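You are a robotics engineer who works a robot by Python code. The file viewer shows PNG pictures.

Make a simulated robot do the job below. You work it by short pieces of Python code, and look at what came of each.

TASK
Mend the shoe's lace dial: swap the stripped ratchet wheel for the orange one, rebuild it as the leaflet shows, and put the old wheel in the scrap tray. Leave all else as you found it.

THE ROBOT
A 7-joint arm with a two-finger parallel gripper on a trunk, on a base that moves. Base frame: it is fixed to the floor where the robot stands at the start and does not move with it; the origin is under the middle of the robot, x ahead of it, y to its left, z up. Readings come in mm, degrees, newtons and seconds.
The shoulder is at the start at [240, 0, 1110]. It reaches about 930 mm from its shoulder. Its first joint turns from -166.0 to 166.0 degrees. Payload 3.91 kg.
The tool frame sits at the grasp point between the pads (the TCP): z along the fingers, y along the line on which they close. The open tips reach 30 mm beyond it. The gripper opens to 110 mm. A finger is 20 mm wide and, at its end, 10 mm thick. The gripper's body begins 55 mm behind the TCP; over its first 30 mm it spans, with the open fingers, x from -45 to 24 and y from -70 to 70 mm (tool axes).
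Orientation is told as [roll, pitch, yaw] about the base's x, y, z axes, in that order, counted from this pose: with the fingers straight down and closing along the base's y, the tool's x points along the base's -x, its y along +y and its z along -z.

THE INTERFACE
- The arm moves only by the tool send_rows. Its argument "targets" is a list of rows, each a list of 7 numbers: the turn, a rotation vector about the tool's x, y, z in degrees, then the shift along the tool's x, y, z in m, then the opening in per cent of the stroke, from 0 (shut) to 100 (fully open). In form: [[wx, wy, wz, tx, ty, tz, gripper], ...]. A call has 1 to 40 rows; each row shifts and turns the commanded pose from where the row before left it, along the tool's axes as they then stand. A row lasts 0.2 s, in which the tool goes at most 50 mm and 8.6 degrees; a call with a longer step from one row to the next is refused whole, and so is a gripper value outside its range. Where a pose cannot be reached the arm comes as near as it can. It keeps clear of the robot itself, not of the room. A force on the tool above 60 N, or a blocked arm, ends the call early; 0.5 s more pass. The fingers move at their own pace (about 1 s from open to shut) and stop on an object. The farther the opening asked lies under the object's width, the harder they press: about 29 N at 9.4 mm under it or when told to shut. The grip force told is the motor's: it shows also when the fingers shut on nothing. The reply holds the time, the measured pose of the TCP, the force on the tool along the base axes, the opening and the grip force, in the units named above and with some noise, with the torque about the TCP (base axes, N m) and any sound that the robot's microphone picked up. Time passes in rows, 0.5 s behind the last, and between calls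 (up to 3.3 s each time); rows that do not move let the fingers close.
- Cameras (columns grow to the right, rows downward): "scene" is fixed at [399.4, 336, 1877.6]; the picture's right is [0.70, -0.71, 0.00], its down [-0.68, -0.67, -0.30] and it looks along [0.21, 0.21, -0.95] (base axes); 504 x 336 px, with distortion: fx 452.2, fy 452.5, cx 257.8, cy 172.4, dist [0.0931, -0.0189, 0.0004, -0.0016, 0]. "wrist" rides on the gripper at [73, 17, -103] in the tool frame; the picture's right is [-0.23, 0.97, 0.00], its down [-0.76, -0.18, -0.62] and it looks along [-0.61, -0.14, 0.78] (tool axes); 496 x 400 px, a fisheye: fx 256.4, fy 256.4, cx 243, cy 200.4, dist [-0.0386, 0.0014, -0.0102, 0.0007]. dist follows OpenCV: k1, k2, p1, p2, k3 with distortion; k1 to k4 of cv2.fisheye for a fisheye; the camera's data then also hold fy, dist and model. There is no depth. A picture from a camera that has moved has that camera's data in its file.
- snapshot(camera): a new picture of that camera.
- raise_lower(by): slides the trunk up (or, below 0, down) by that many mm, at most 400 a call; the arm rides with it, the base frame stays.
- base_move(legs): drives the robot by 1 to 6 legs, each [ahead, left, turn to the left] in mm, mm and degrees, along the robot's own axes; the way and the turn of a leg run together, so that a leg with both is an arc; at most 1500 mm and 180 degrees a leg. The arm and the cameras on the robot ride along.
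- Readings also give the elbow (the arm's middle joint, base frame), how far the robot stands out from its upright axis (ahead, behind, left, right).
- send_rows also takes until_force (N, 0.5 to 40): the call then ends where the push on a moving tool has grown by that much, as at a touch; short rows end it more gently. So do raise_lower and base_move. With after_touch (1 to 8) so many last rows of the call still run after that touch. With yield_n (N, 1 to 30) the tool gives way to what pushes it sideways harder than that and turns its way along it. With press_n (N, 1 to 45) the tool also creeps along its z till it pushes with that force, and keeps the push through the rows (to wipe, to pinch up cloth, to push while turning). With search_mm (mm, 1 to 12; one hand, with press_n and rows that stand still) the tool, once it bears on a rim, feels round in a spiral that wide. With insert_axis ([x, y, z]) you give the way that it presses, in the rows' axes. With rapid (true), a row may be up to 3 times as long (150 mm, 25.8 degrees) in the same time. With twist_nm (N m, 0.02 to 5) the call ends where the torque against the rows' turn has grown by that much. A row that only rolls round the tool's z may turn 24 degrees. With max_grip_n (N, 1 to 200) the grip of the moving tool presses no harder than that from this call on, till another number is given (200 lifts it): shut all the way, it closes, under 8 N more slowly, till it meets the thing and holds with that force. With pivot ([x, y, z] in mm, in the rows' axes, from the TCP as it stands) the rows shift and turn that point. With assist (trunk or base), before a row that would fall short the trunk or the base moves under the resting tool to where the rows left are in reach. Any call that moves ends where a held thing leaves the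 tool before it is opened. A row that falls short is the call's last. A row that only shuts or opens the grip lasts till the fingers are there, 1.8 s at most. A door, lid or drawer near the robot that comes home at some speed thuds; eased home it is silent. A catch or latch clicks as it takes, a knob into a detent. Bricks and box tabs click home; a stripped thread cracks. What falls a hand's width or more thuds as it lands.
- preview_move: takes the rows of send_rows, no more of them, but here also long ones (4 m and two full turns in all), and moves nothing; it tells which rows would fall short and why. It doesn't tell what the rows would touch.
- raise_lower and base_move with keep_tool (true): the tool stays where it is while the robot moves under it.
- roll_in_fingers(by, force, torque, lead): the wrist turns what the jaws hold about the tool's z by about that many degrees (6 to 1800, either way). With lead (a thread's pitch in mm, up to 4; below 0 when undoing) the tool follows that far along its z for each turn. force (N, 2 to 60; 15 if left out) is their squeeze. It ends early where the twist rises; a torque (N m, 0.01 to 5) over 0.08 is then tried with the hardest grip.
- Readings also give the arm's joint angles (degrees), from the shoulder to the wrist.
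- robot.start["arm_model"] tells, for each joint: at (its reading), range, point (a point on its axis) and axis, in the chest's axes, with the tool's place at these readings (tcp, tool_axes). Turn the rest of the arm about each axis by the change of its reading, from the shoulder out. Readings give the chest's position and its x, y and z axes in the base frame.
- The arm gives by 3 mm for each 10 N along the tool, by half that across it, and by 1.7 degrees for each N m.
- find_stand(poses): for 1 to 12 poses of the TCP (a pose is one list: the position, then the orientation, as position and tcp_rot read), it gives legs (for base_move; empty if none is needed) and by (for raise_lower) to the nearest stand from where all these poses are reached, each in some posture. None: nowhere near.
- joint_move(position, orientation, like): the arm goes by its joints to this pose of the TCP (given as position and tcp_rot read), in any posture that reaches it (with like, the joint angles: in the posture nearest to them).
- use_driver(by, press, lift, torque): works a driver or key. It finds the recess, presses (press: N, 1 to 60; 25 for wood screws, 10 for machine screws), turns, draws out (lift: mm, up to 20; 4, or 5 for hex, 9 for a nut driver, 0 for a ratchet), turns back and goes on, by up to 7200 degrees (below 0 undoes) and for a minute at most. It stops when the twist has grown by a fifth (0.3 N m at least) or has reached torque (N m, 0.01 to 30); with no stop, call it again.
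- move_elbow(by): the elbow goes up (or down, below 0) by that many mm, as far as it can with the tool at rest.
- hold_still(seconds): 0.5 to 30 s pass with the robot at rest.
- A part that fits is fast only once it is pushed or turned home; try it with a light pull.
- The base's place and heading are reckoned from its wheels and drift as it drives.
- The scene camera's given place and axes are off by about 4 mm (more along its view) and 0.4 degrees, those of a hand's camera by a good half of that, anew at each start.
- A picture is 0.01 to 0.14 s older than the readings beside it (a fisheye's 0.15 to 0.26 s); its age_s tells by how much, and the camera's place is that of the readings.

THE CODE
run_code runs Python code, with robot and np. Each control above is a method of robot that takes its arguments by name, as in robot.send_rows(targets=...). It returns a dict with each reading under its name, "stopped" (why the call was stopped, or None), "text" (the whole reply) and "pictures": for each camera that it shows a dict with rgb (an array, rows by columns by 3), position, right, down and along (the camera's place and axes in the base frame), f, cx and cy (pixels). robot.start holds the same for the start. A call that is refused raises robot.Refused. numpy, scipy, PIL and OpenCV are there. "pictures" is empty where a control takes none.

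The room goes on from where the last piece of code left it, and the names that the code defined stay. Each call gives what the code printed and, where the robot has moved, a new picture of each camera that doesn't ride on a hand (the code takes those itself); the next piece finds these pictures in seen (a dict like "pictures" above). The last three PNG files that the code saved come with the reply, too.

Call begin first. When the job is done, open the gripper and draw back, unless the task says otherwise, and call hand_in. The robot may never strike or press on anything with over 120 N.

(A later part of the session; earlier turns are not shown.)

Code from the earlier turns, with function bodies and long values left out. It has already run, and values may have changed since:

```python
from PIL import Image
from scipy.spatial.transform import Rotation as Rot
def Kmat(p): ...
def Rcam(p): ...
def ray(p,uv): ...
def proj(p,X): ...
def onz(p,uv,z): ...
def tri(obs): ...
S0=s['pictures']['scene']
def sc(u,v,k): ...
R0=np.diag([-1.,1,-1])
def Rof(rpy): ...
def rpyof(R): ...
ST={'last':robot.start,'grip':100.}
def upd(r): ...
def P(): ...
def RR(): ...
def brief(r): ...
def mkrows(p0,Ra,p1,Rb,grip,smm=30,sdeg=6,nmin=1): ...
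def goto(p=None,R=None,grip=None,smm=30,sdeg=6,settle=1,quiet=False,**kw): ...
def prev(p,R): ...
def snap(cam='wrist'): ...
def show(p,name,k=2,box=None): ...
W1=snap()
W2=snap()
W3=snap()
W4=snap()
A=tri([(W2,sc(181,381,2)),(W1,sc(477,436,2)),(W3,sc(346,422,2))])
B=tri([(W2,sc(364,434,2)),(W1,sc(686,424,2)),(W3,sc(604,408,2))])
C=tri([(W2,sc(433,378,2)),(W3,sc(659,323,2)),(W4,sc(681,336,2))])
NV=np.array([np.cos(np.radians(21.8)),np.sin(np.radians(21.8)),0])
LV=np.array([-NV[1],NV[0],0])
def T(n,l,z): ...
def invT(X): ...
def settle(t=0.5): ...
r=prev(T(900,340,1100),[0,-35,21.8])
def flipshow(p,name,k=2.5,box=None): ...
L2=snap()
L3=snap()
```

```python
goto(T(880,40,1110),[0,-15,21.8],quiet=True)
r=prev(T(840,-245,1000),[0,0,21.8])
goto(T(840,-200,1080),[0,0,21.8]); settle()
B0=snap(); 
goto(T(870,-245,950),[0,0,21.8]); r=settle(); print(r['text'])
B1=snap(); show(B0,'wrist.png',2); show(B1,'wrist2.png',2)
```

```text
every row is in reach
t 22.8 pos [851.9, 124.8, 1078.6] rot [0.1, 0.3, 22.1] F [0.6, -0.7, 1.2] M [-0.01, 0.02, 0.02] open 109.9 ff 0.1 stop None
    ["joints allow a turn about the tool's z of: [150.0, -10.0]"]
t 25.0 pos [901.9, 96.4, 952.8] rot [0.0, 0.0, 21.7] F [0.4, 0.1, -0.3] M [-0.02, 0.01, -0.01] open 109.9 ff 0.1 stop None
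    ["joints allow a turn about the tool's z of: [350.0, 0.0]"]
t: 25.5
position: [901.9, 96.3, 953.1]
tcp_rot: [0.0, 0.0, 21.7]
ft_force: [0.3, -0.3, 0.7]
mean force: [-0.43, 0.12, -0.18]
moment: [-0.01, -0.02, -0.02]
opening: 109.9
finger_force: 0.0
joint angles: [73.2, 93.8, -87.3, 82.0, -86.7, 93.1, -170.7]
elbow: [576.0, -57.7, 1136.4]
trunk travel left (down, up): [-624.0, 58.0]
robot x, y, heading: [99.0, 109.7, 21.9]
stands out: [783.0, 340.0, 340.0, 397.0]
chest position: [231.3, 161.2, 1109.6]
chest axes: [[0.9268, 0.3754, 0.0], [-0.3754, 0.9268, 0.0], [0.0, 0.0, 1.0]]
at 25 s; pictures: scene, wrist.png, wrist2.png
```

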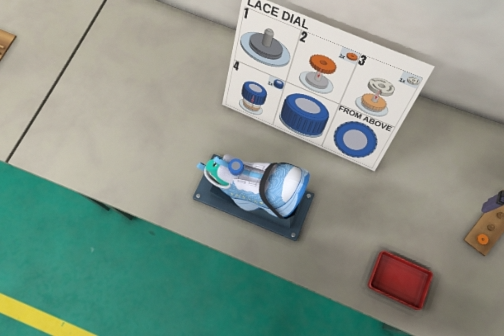

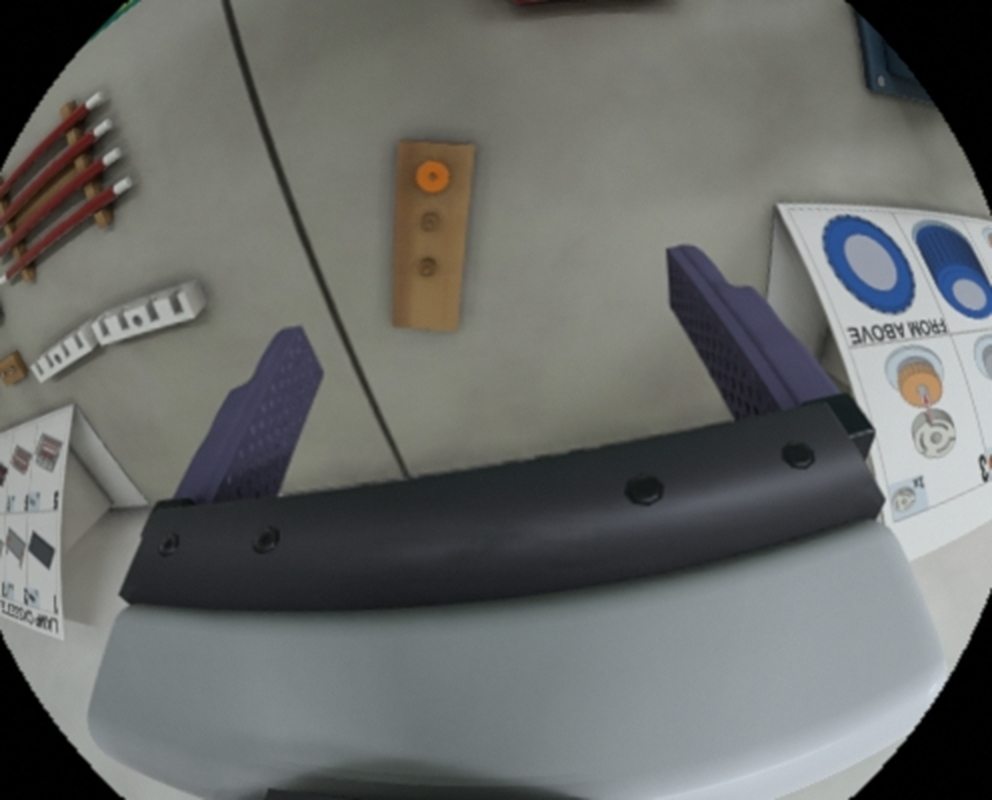

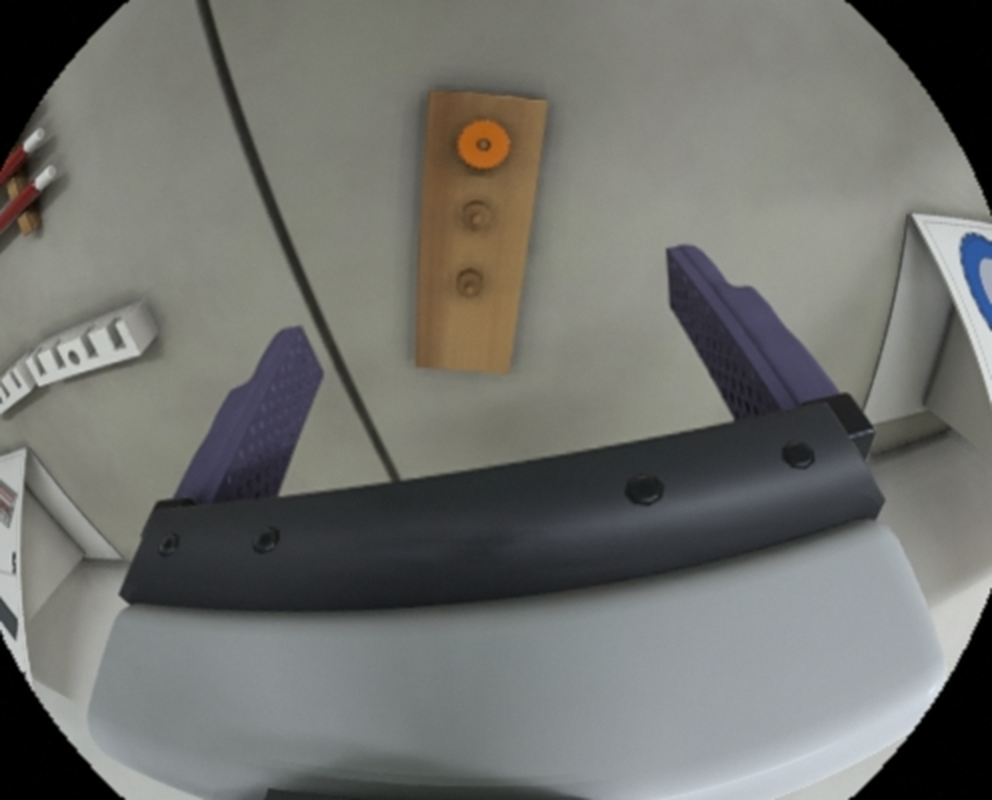

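```python
for nm,a,b in [('orange',(432,176),(484,145)),('peg1',(430,221),(476,218)),('peg2',(427,268),(470,286)),('c1',(399,141),(430,91)),('c2',(474,145),(547,100)),('c3',(459,331),(511,374)),('c4',(393,326),(416,366))]:
    X,e=tri([(B0,sc(*a,2)),(B1,sc(*b,2))]); print(nm,X,e,invT(X))
def avgsnap(n=3):
    ps=[snap() for i in range(n)]
    p=dict(ps[-1]); p['rgb']=np.clip(np.mean([q['rgb'].astype(float) for q in ps],0)+.5,0,255).astype(np.uint8)
    p['tcp']=P(); p['R']=RR(); p['open']=ST['last']['opening']
    p['diff']=float(np.abs(ps[0]['rgb'].astype(float)-ps[-1]['rgb']).mean())
    p['poss']=[q['position'] for q in ps]
    return p
def look(n=3,t=0.6):
    settle(t); return avgsnap(n)
B1b=look(); print(B1b['diff'],B1b['poss'],B1b['tcp'])
for i in range(5):
    r=settle(); print(r['position'],r['tcp_rot'],r['t'])
```

```text
orange [866.85  88.84 820.95] [0.97, 0.97] [ 837.85 -239.44  820.95]
peg1 [903.35  90.88 818.29] [1.54, 1.54] [ 872.5  -251.1   818.29]
peg2 [936.38  93.01 828.77] [0.57, 0.57] [ 903.96 -261.39  828.77]
c1 [845.96  59.75 801.35] [0.56, 0.56] [ 807.65 -258.69  801.35]
c2 [841.6  114.64 808.86] [0.61, 0.61] [ 823.99 -206.11  808.86]
c3 [994.95 124.16 815.8 ] [0.39, 0.39] [ 969.91 -254.21  815.8 ]
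c4 [997.29  69.38 816.29] [0.08, 0.08] [ 951.73 -305.94  816.29]
8.037437836021505 [array([ 827.5,   84.4, 1055.5]), array([ 827.5,   84.4, 1055.5]), array([ 827.5,   84.4, 1055.5])] [901.9  96.4 953.1]
[901.9, 96.4, 953.1] [0.0, 0.0, 21.7] 26.6
[901.9, 96.4, 953.1] [0.0, 0.0, 21.7] 27.1
[901.9, 96.3, 953.1] [0.0, 0.0, 21.7] 27.6
[901.9, 96.3, 953.1] [0.0, 0.0, 21.7] 28.1
[901.9, 96.3, 953.1] [0.0, 0.0, 21.7] 28.6
at 29 s; pictures: scene
```

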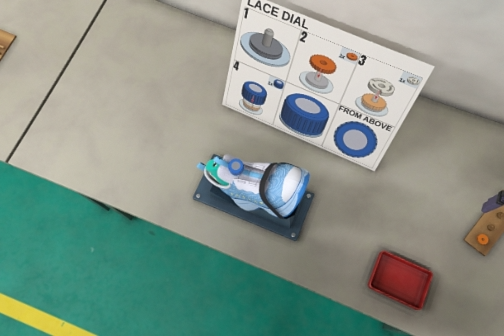

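```python
def fine(p,R,tol=0.25,n=4,verbose=False,**kw):
    p=np.array(p,float); R=Rof(R) if np.ndim(R)==1 else R
    for i in range(n):
        r=goto(p,R,quiet=True,**kw)
        if r['stopped']: return r
        r=settle()
        e=P()-p; a=np.linalg.norm(Rot.from_matrix(R.T@RR()).as_rotvec(degrees=True))
        if verbose: print('  err',e,round(a,2))
        if np.linalg.norm(e)<tol and a<0.2: break
    return r
BV=[]
r=fine([890,90,890],[0,0,3.5],verbose=True); brief(r)
BV.append(look()); show(BV[-1],'wrist.png',4,(130,0,380,250))
r=goto([900,90,890],[0,0,-86.5]); r=settle(); print(r['text'])
BV.append(look()); show(BV[-1],'wrist2.png',4,(130,0,380,250))
```

```text
err [ 0.6 -2.3 -2. ] 0.2
  err [-0.2  1.3 -0.4] 0.3
  err [ 0.  -1.  -0.8] 0.32
  err [ 0.6 -0.1  1.6] 0.4
t 33.4 pos [890.6, 89.9, 891.6] rot [0.0, 0.0, 3.1] F [-0.6, -0.2, 0.4] M [0.0, -0.01, 0.0] open 109.9 ff 0.0 stop None
    ['mean force: [0.03, 0.19, -0.09]']
t 37.4 pos [897.9, 90.5, 890.1] rot [0.2, 0.1, -86.4] F [0.9, 0.1, -0.1] M [-0.01, -0.02, -0.01] open 109.9 ff 0.0 stop None
    ["joints allow a turn about the tool's z of: [230.0, -100.0]"]
t: 37.9
position: [897.9, 90.6, 889.9]
tcp_rot: [0.2, 0.2, -86.3]
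ft_force: [0.5, -0.4, 0.1]
mean force: [0.03, 0.31, 0.18]
moment: [0.02, -0.01, 0.01]
opening: 109.9
finger_force: 0.1
joint angles: [74.2, 90.2, -91.7, 82.9, -89.5, 88.1, -63.1]
elbow: [570.4, -63.6, 1107.1]
trunk travel left (down, up): [-619.0, 63.0]
robot x, y, heading: [99.0, 109.7, 21.9]
stands out: [804.0, 340.0, 340.0, 399.0]
chest position: [230.2, 161.9, 1103.6]
chest axes: [[0.9268, 0.3754, 0.0], [-0.3754, 0.9268, 0.0], [0.0, 0.0, 1.0]]
at 39 s; pictures: scene, wrist.png, wrist2.png
```

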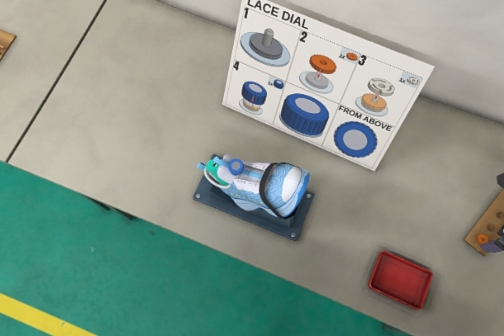

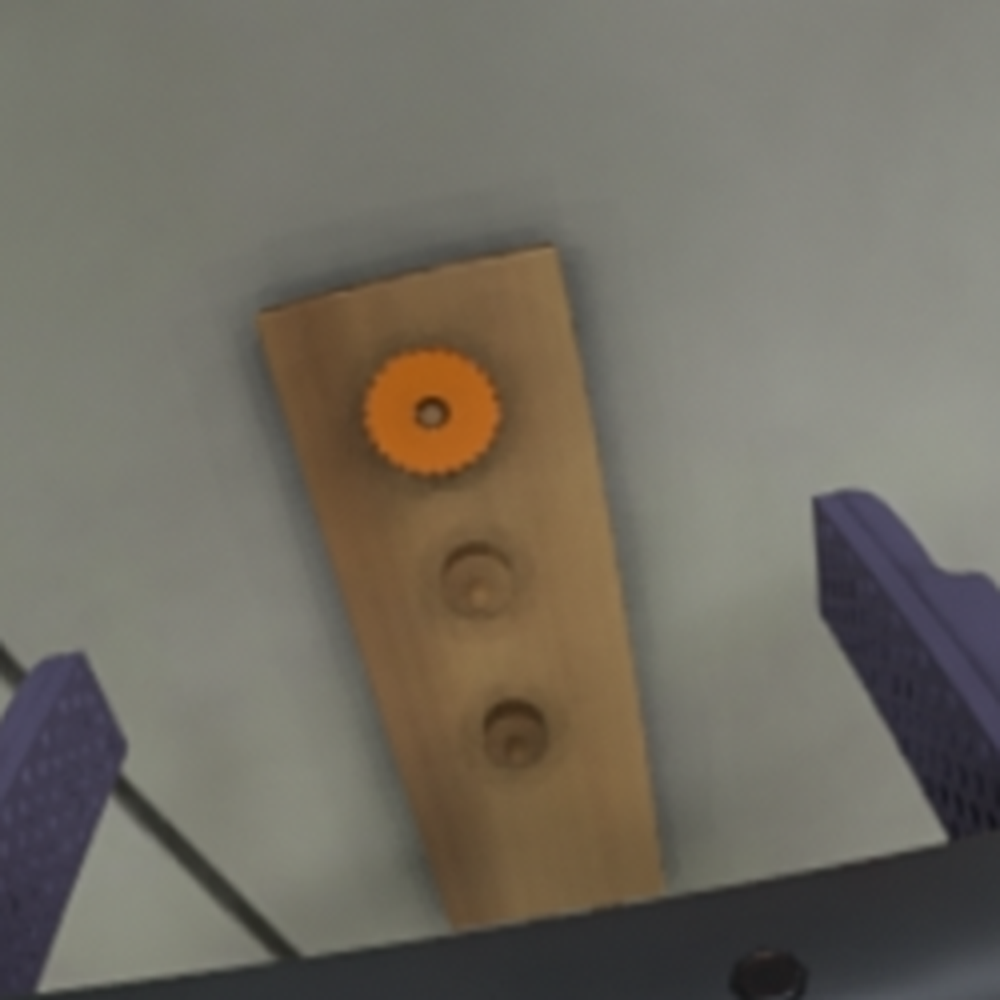

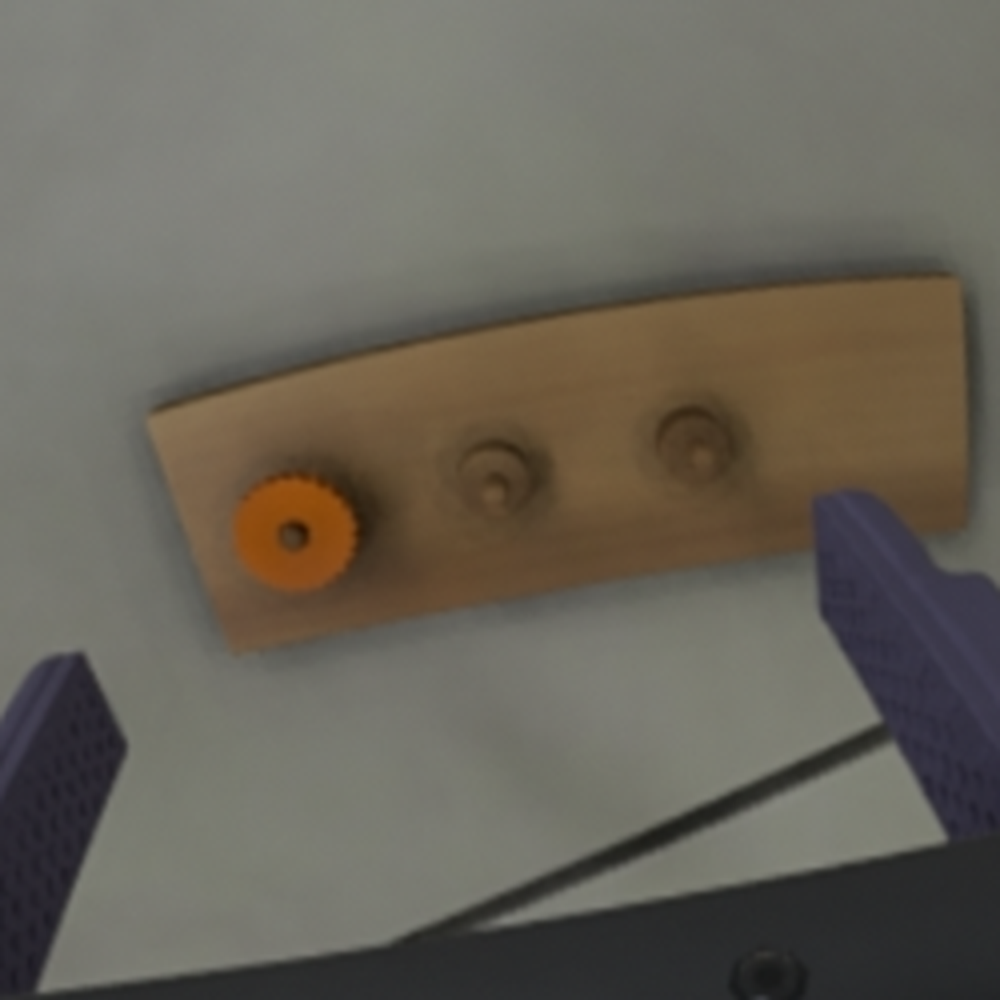

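```python
def step(d,rv=(0,0,0),n=1,wait=3,**kw):
    d=np.array(d,float); loc=RR().T@d/1000/n; rvl=RR().T@np.array(rv,float)/n
    rows=[[*map(float,rvl),*map(float,loc),ST['grip']]]*n+[[0,0,0,0,0,0,ST['grip']]]*wait
    return upd(robot.send_rows(targets=rows,**kw))
p0=P();print(p0)
for d in [(0,0,0),(0,0,0),(.5,0,0),(.5,0,0),(.5,0,0),(.5,0,0),(-.5,0,0),(-.5,0,0),(-.5,0,0),(-.5,0,0),(0,.5,0),(0,.5,0),(0,.5,0),(0,-.5,0),(0,-.5,0),(0,-.5,0),(0,0,1),(0,0,1),(0,0,1),(0,0,-1),(0,0,-1),(0,0,-1)]:
    r=step(d); print(d,P()-p0,r['tcp_rot'],r['chest position'],r['joint angles'])
```

```text
[897.9  90.5 889.9]
(0, 0, 0) [0. 0. 0.] [0.2, 0.2, -86.3] [230.2, 161.9, 1103.6] [74.2, 90.2, -91.7, 82.9, -89.5, 88.1, -63.1]
(0, 0, 0) [0. 0. 0.] [0.2, 0.2, -86.3] [230.2, 161.9, 1103.6] [74.2, 90.2, -91.7, 82.9, -89.5, 88.1, -63.1]
(0.5, 0, 0) [1.6 0.2 0.6] [0.2, 0.2, -86.3] [230.2, 161.9, 1103.6] [74.1, 90.2, -91.7, 82.7, -89.5, 88.1, -63.1]
(0.5, 0, 0) [ 3.1  0.7 -0.7] [0.3, 0.2, -86.1] [230.2, 161.9, 1103.6] [73.9, 90.2, -91.7, 82.3, -89.5, 88.1, -63.3]
(0.5, 0, 0) [ 3.   0.6 -0.7] [0.1, 0.2, -86.2] [230.2, 161.9, 1103.6] [73.9, 90.2, -91.7, 82.4, -89.5, 88.1, -63.3]
(0.5, 0, 0) [ 3.   0.6 -0.7] [0.1, 0.2, -86.2] [230.2, 161.9, 1103.6] [73.9, 90.2, -91.7, 82.4, -89.5, 88.1, -63.3]
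(-0.5, 0, 0) [ 3.   0.6 -0.7] [0.1, 0.2, -86.2] [230.2, 161.9, 1103.6] [73.9, 90.2, -91.7, 82.4, -89.5, 88.1, -63.3]
(-0.5, 0, 0) [2.6 0.6 1.1] [0.1, 0.2, -86.2] [230.2, 161.8, 1103.6] [74.1, 90.2, -91.7, 82.7, -89.5, 88.1, -63.1]
(-0.5, 0, 0) [2.6 0.6 1.1] [0.1, 0.2, -86.2] [230.2, 161.9, 1103.6] [74.1, 90.2, -91.7, 82.7, -89.5, 88.1, -63.1]
(-0.5, 0, 0) [ 0.2 -0.6 -0.2] [0.1, 0.2, -86.2] [230.2, 161.8, 1103.6] [74.3, 90.2, -91.7, 83.1, -89.5, 88.1, -63.0]
(0, 0.5, 0) [ 0.2 -0.6 -0.3] [0.1, 0.2, -86.2] [230.2, 161.9, 1103.6] [74.3, 90.2, -91.7, 83.1, -89.5, 88.1, -63.0]
(0, 0.5, 0) [ 2.   1.2 -0.3] [0.1, 0.2, -86.2] [230.2, 161.9, 1103.6] [74.1, 90.2, -91.7, 82.9, -89.5, 88.1, -63.0]
(0, 0.5, 0) [ 1.9  1.2 -0.3] [0.1, 0.2, -86.2] [230.2, 161.9, 1103.6] [74.1, 90.2, -91.7, 82.9, -89.5, 88.1, -63.0]
(0, -0.5, 0) [ 1.9  1.2 -0.3] [0.1, 0.2, -86.2] [230.2, 161.9, 1103.6] [74.1, 90.2, -91.7, 82.9, -89.5, 88.1, -63.0]
(0, -0.5, 0) [ 1.9  1.2 -0.3] [0.1, 0.2, -86.2] [230.2, 161.9, 1103.6] [74.1, 90.2, -91.7, 82.9, -89.5, 88.1, -63.0]
(0, -0.5, 0) [ 1.2  0.8 -0.6] [0.1, 0.2, -86.2] [230.2, 161.8, 1103.6] [74.1, 90.2, -91.7, 82.7, -89.5, 88.1, -63.2]
(0, 0, 1) [2.  0.  0.6] [0.1, 0.2, -86.2] [230.2, 161.8, 1103.6] [74.2, 90.3, -91.6, 82.9, -89.4, 88.2, -63.1]
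(0, 0, 1) [ 2.4 -0.7  2. ] [0.1, 0.2, -86.2] [230.2, 161.9, 1103.6] [74.2, 90.4, -91.6, 82.9, -89.3, 88.3, -63.1]
(0, 0, 1) [ 2.4 -0.7  2. ] [0.1, 0.2, -86.2] [230.2, 161.9, 1103.6] [74.2, 90.4, -91.6, 82.9, -89.3, 88.3, -63.1]
(0, 0, -1) [ 2.4 -0.7  2. ] [0.1, 0.2, -86.2] [230.2, 161.9, 1103.6] [74.2, 90.4, -91.6, 82.9, -89.3, 88.3, -63.1]
(0, 0, -1) [0.7 0.5 0.2] [0.1, 0.2, -86.2] [230.2, 161.9, 1103.6] [74.2, 90.3, -91.7, 82.9, -89.4, 88.1, -63.1]
(0, 0, -1) [ 2.1 -0.5 -0.3] [0.1, 0.2, -86.2] [230.2, 161.8, 1103.6] [74.3, 90.3, -91.7, 82.8, -89.4, 88.1, -63.3]
at 58 s; pictures: scene
```

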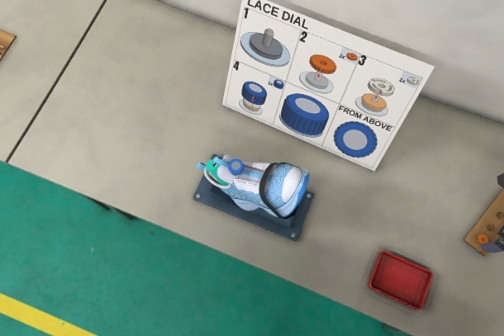

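```python
def Ryp(yaw,pitch=0,roll=0): return Rot.from_euler('xyz',[roll,pitch,yaw],degrees=True).as_matrix()@R0
# commanded pose tracker
CM={'p':p0+np.array([1.6,0.2,0]),'R':Ryp(-86.3,0.1,0.1)}
def mv(p=None,R=None,grip=None,smm=30,sdeg=6,wait=2,quiet=True,**kw):
    if grip is not None: ST['grip']=float(grip)
    p=CM['p'] if p is None else np.array(p,float)
    R=CM['R'] if R is None else (Rof(R) if np.ndim(R)==1 else R)
    rows=mkrows(CM['p'],CM['R'],p,R,ST['grip'],smm,sdeg)+[[0,0,0,0,0,0,ST['grip']]]*wait
    for i in range(0,len(rows),40):
        r=upd(robot.send_rows(targets=rows[i:i+40],**kw))
        if r['stopped']: break
    if r['stopped'] or 'short' in r['text']:
        CM['p']=P();CM['R']=RR(); brief(r)
    else:
        CM['p']=p.copy();CM['R']=R.copy()
        if not quiet: brief(r)
    return r
def err(): return P()-CM['p'], Rot.from_matrix(RR()@CM['R'].T).as_rotvec(degrees=True)
for p,R in [([885,90,880],Ryp(-86.5,-20)),([885,85,868],Ryp(-86.5,-40)),([920,85,868],Ryp(-86.5,-40)),([895,90,890],Ryp(-86.5)),([880,90,885],Ryp(-176.5))]:
    mv(p,R); BV.append(look()); print(err())
show(BV[3],'wrist.png',4,(130,50,380,250)); show(BV[4],'wrist2.png',4,(130,50,380,250)); show(BV[6],'wrist3.png',4,(130,0,380,250))
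```

```text
(array([-0.1, -0.4,  0.7]), array([ 0.01, -0.19,  0.07]))
(array([-1. ,  0.5, -0.7]), array([0. , 0. , 0.1]))
(array([-0.3, -1.2,  0.3]), array([0. , 0. , 0.1]))
(array([0.2, 0.3, 0.3]), array([-0.41,  0.07,  0.3 ]))
(array([ 1.3, -0.6,  0.7]), array([ 0.01, -0.1 ,  0.1 ]))
at 71 s; pictures: scene, wrist.png, wrist2.png, wrist3.png
```

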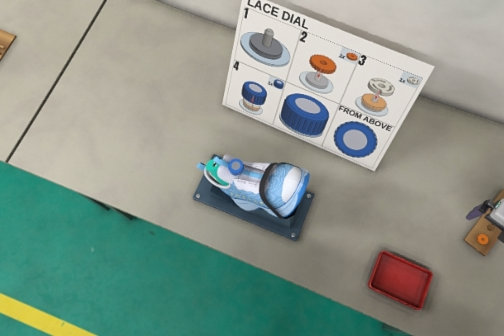

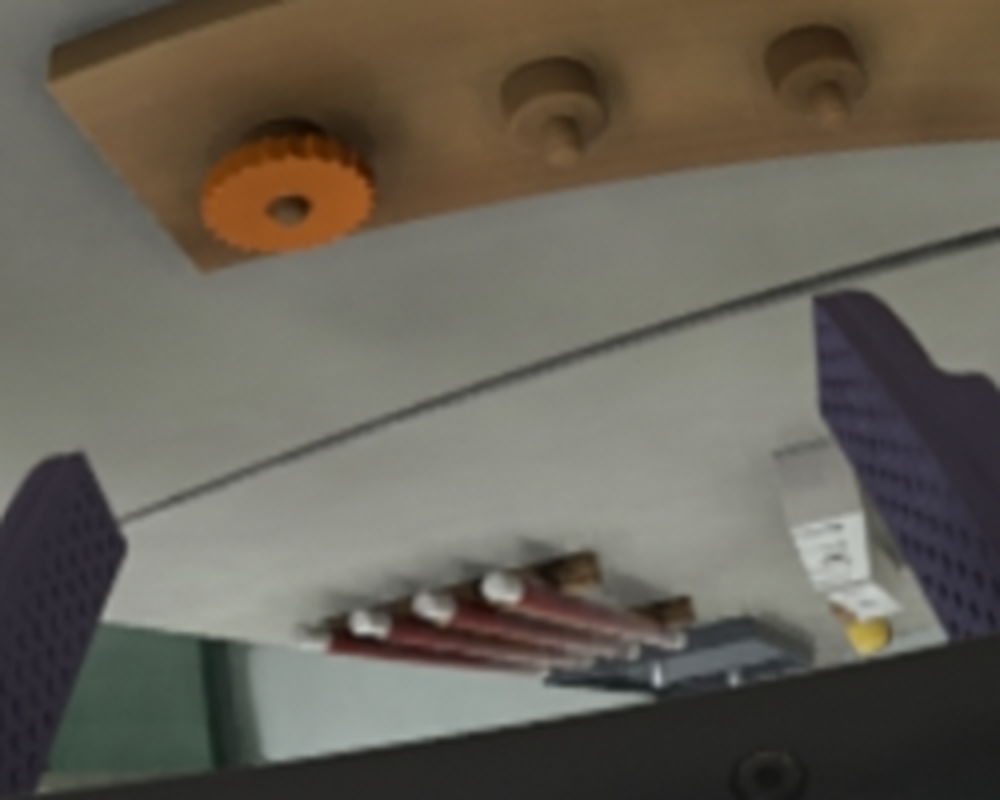

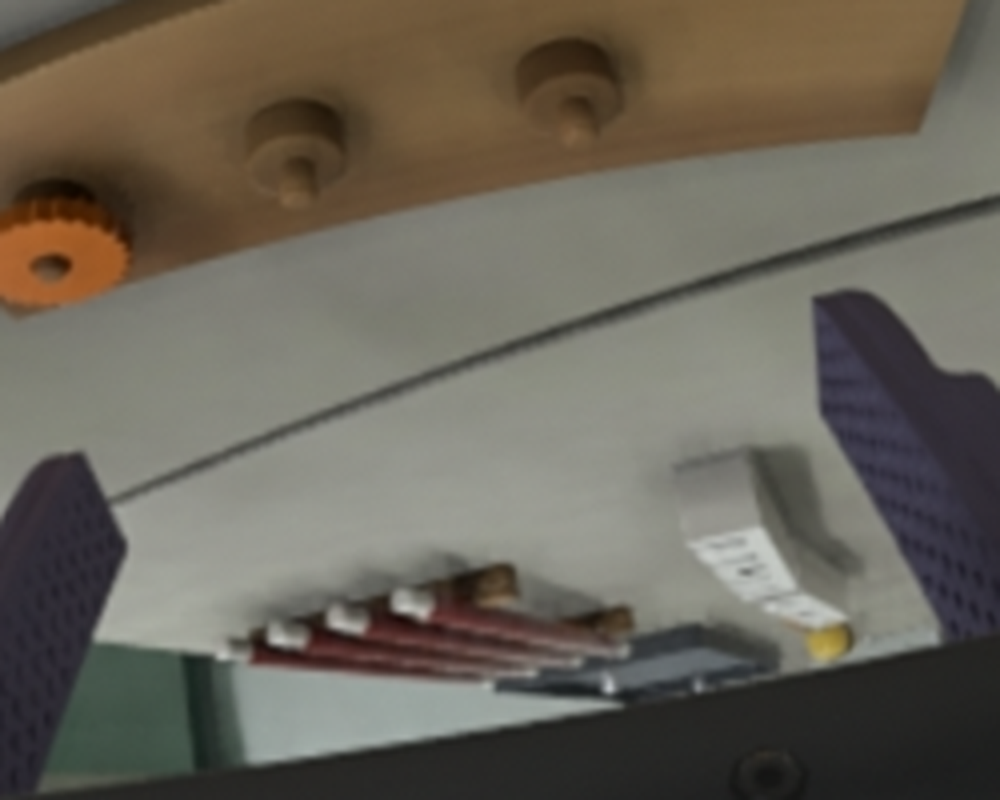

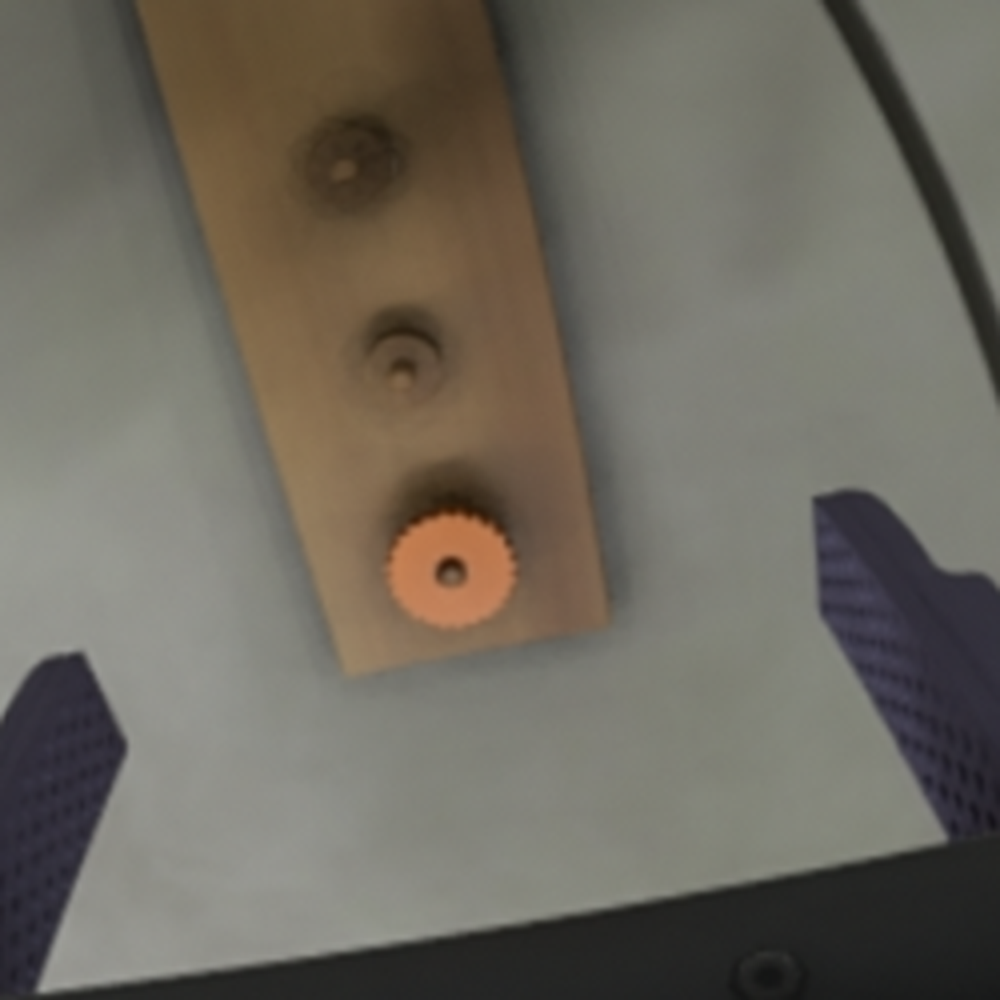

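```python
mv([850,90,1000],Ryp(-120)); mv([780,130,1150],Ryp(-60)); mv([600,480,1170],Ryp(-30)); mv([563,567,1130],Ryp(0))
DV=[]
for p,R in [([563,567,1090],Ryp(0)),([563,567,1090],Ryp(45)),([563,567,1090],Ryp(90)),([563,567,1160],Ryp(45)),([563,567,1160],Ryp(-45)),([563,567,1090],Ryp(-45)),([563,567,1090],Ryp(-90)),([563,567,1090],Ryp(-135)),([563,567,1160],Ryp(-135)),([563,567,1160],Ryp(-200)),([563,567,1090],Ryp(-200))]:
    mv(p,R); DV.append(look()); print(err(),ST['last']['joint angles'])
def sheet(ps,name,box=(130,20,380,220),k=2,cols=3):
    ims=[Image.fromarray(p['rgb']).crop(box) for p in ps]
    w,h=int(ims[0].width*k),int(ims[0].height*k)
    rows=(len(ims)+cols-1)//cols
    S=Image.new('RGB',(w*cols,h*rows))
    for i,im in enumerate(ims): S.paste(im.resize((w,h),Image.LANCZOS),((i%cols)*w,(i//cols)*h))
    S.save(name)
sheet(DV,'wrist.png',k=1.6,cols=4)
```

```text
(array([ 1. ,  2.3, -1.2]), array([-0.2, -0.1, -0.3])) [23.3, 109.0, -74.9, 108.4, -67.2, 97.8, -68.5]
(array([ 2. ,  2.3, -3.5]), array([-0.21,  0.07,  0.  ])) [22.6, 106.6, -73.6, 108.0, -68.7, 99.9, -113.2]
(array([ 0.6,  2. , -3.3]), array([-0.2,  0.2, -0.4])) [21.8, 104.2, -71.9, 108.2, -70.4, 102.2, -156.9]
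(array([ 1.5,  1.7, -2. ]), array([-0.14,  0.14,  0.2 ])) [22.8, 115.8, -71.0, 101.1, -60.3, 101.9, -117.3]
(array([ 1.8,  2.3, -2.7]), array([-0.28,  0.  , -0.1 ])) [22.5, 115.0, -70.4, 100.9, -60.9, 102.9, -26.7]
(array([ 1.3,  3.8, -0.6]), array([-0.28,  0.  , -0.1 ])) [23.2, 110.2, -76.2, 107.9, -66.3, 96.4, -24.3]
(array([ 0.8,  1.4, -1.8]), array([-0. , -0.1, -0.1])) [24.2, 111.5, -77.2, 108.8, -65.5, 94.5, 20.2]
(array([ 0.7,  1.9, -1.6]), array([-0.28,  0.  , -0.2 ])) [23.9, 111.4, -77.1, 108.3, -65.5, 94.8, 65.1]
(array([ 2.5,  1.2, -1.5]), array([-0.28,  0.  , -0.2 ])) [23.1, 115.7, -71.4, 101.7, -60.4, 101.3, 63.1]
(array([ 2.2,  1.6, -1.4]), array([-0.13, -0.06, -0.3 ])) [23.6, 117.0, -72.3, 101.8, -59.4, 100.0, 127.4]
(array([ 0. ,  0.5, -2.2]), array([-0.13, -0.06, -0.3 ])) [24.6, 112.4, -77.5, 108.9, -64.7, 93.9, 129.9]
at 109 s; pictures: scene, wrist.png
```

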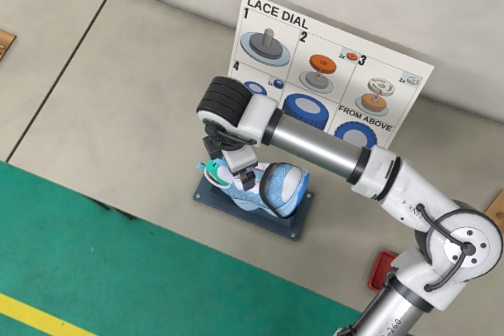

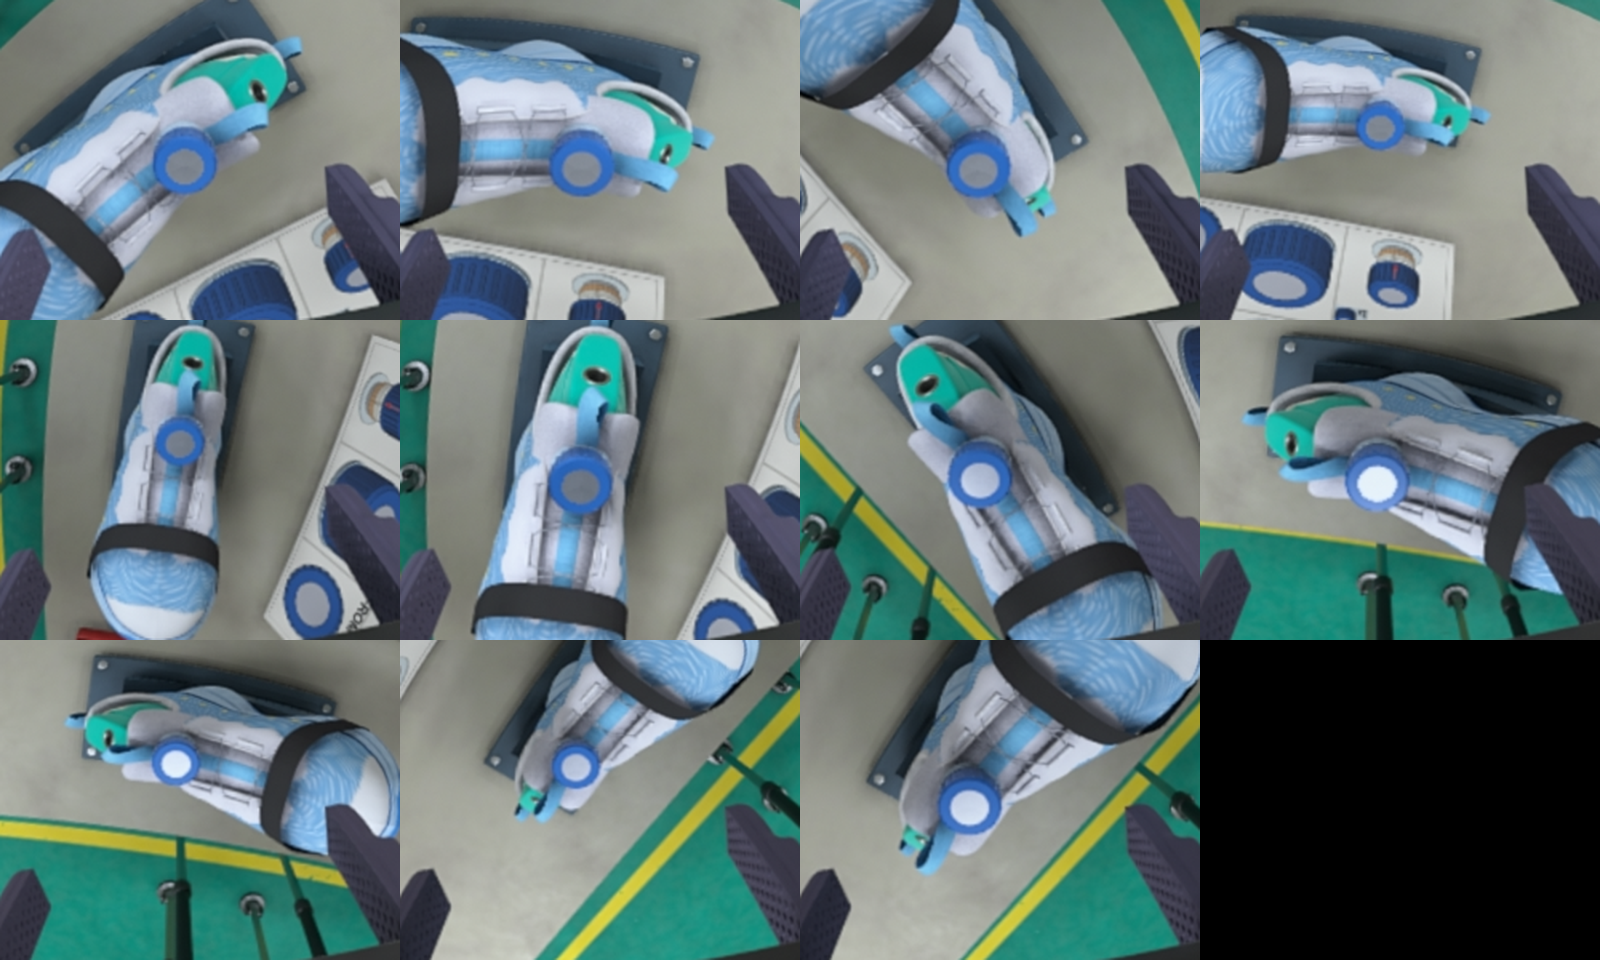

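```python
def resync(dp,drv):
    CM['p']=CM['p']+np.array(dp); CM['R']=Rot.from_rotvec(drv,degrees=True).as_matrix()@CM['R']
resync([1.3,2,-1.9],[-0.2,0,-0.17])
mv([563,567,1120],Ryp(-100)); mv([563,567,1120],Ryp(30))
for p,R in [([563,567,1075],Ryp(30,-20)),([565,568,1065],Ryp(30,-40)),([535,552,1060],Ryp(30,-45))]:
    mv(p,R); DV.append(look()); print(err(),ST['last']['joint angles'])
show(DV[-1],'wrist.png',3,(60,0,440,260))
show(DV[-2],'wrist2.png',3,(60,0,440,260))
```

```text
(array([ 0. ,  0.3, -0.9]), array([ 0. , -0. , -0.1])) [25.5, 107.0, -73.0, 122.2, -86.7, 95.2, -89.3]
(array([-0.1,  1.3, -1.1]), array([ 0. , -0. ,  0.3])) [26.6, 110.9, -77.8, 133.7, -106.0, 91.8, -78.7]
(array([-1.1,  0. , -3.2]), array([-0.09,  0.3 , -0.23])) [25.0, 113.0, -78.5, 140.5, -109.0, 94.7, -69.8]
at 123 s; pictures: scene, wrist.png, wrist2.png
```

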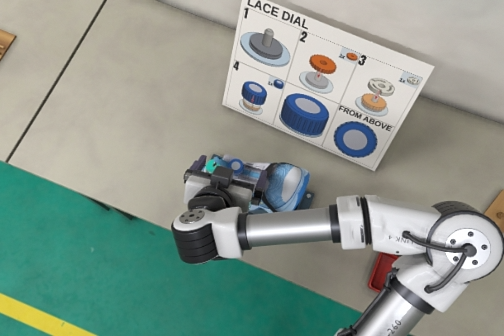

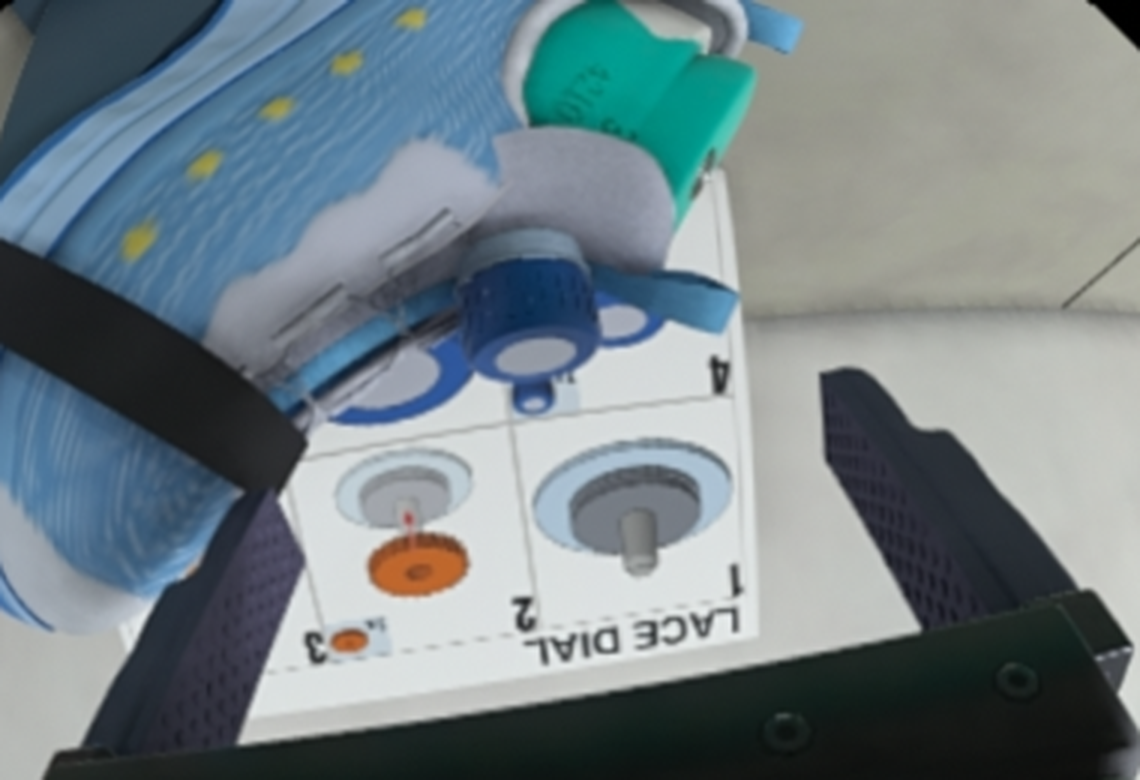

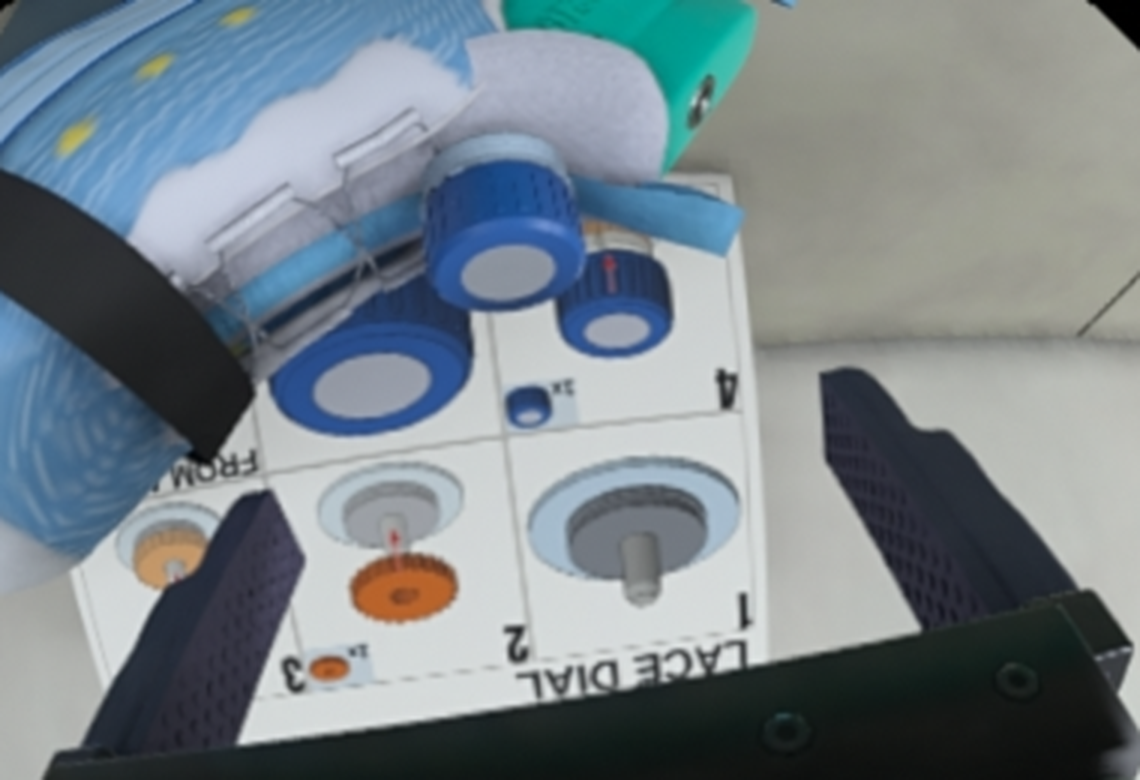

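```python
brief(ST['last'])
mv([535,552,1130],Ryp(30,-45)); mv([555,562,1130],Ryp(30,0)); r=settle(); brief(r); print(err())
show(DV[1],'wrist.png',4,(60,0,360,250)); show(DV[7],'wrist2.png',4,(130,0,430,250)); show(DV[5],'wrist3.png',4,(100,0,400,250))
```

```text
t 123.2 pos [533.9, 552.0, 1056.8] rot [0.1, -44.7, 29.7] F [-0.2, 0.2, -0.2] M [-0.01, -0.03, 0.0] open 109.9 ff 0.1 stop None
    ['mean force: [0.1, -0.21, 0.3]']
t 126.9 pos [555.8, 563.1, 1130.2] rot [-0.1, -0.3, 30.0] F [0.2, -0.2, -0.3] M [0.0, -0.03, 0.02] open 109.9 ff 0.1 stop None
    ['mean force: [0.19, -0.24, -0.19]']
(array([0.8, 1.1, 0.2]), array([ 0.06, -0.31, -0.  ]))
at 127 s; pictures: scene, wrist.png, wrist2.png, wrist3.png
```

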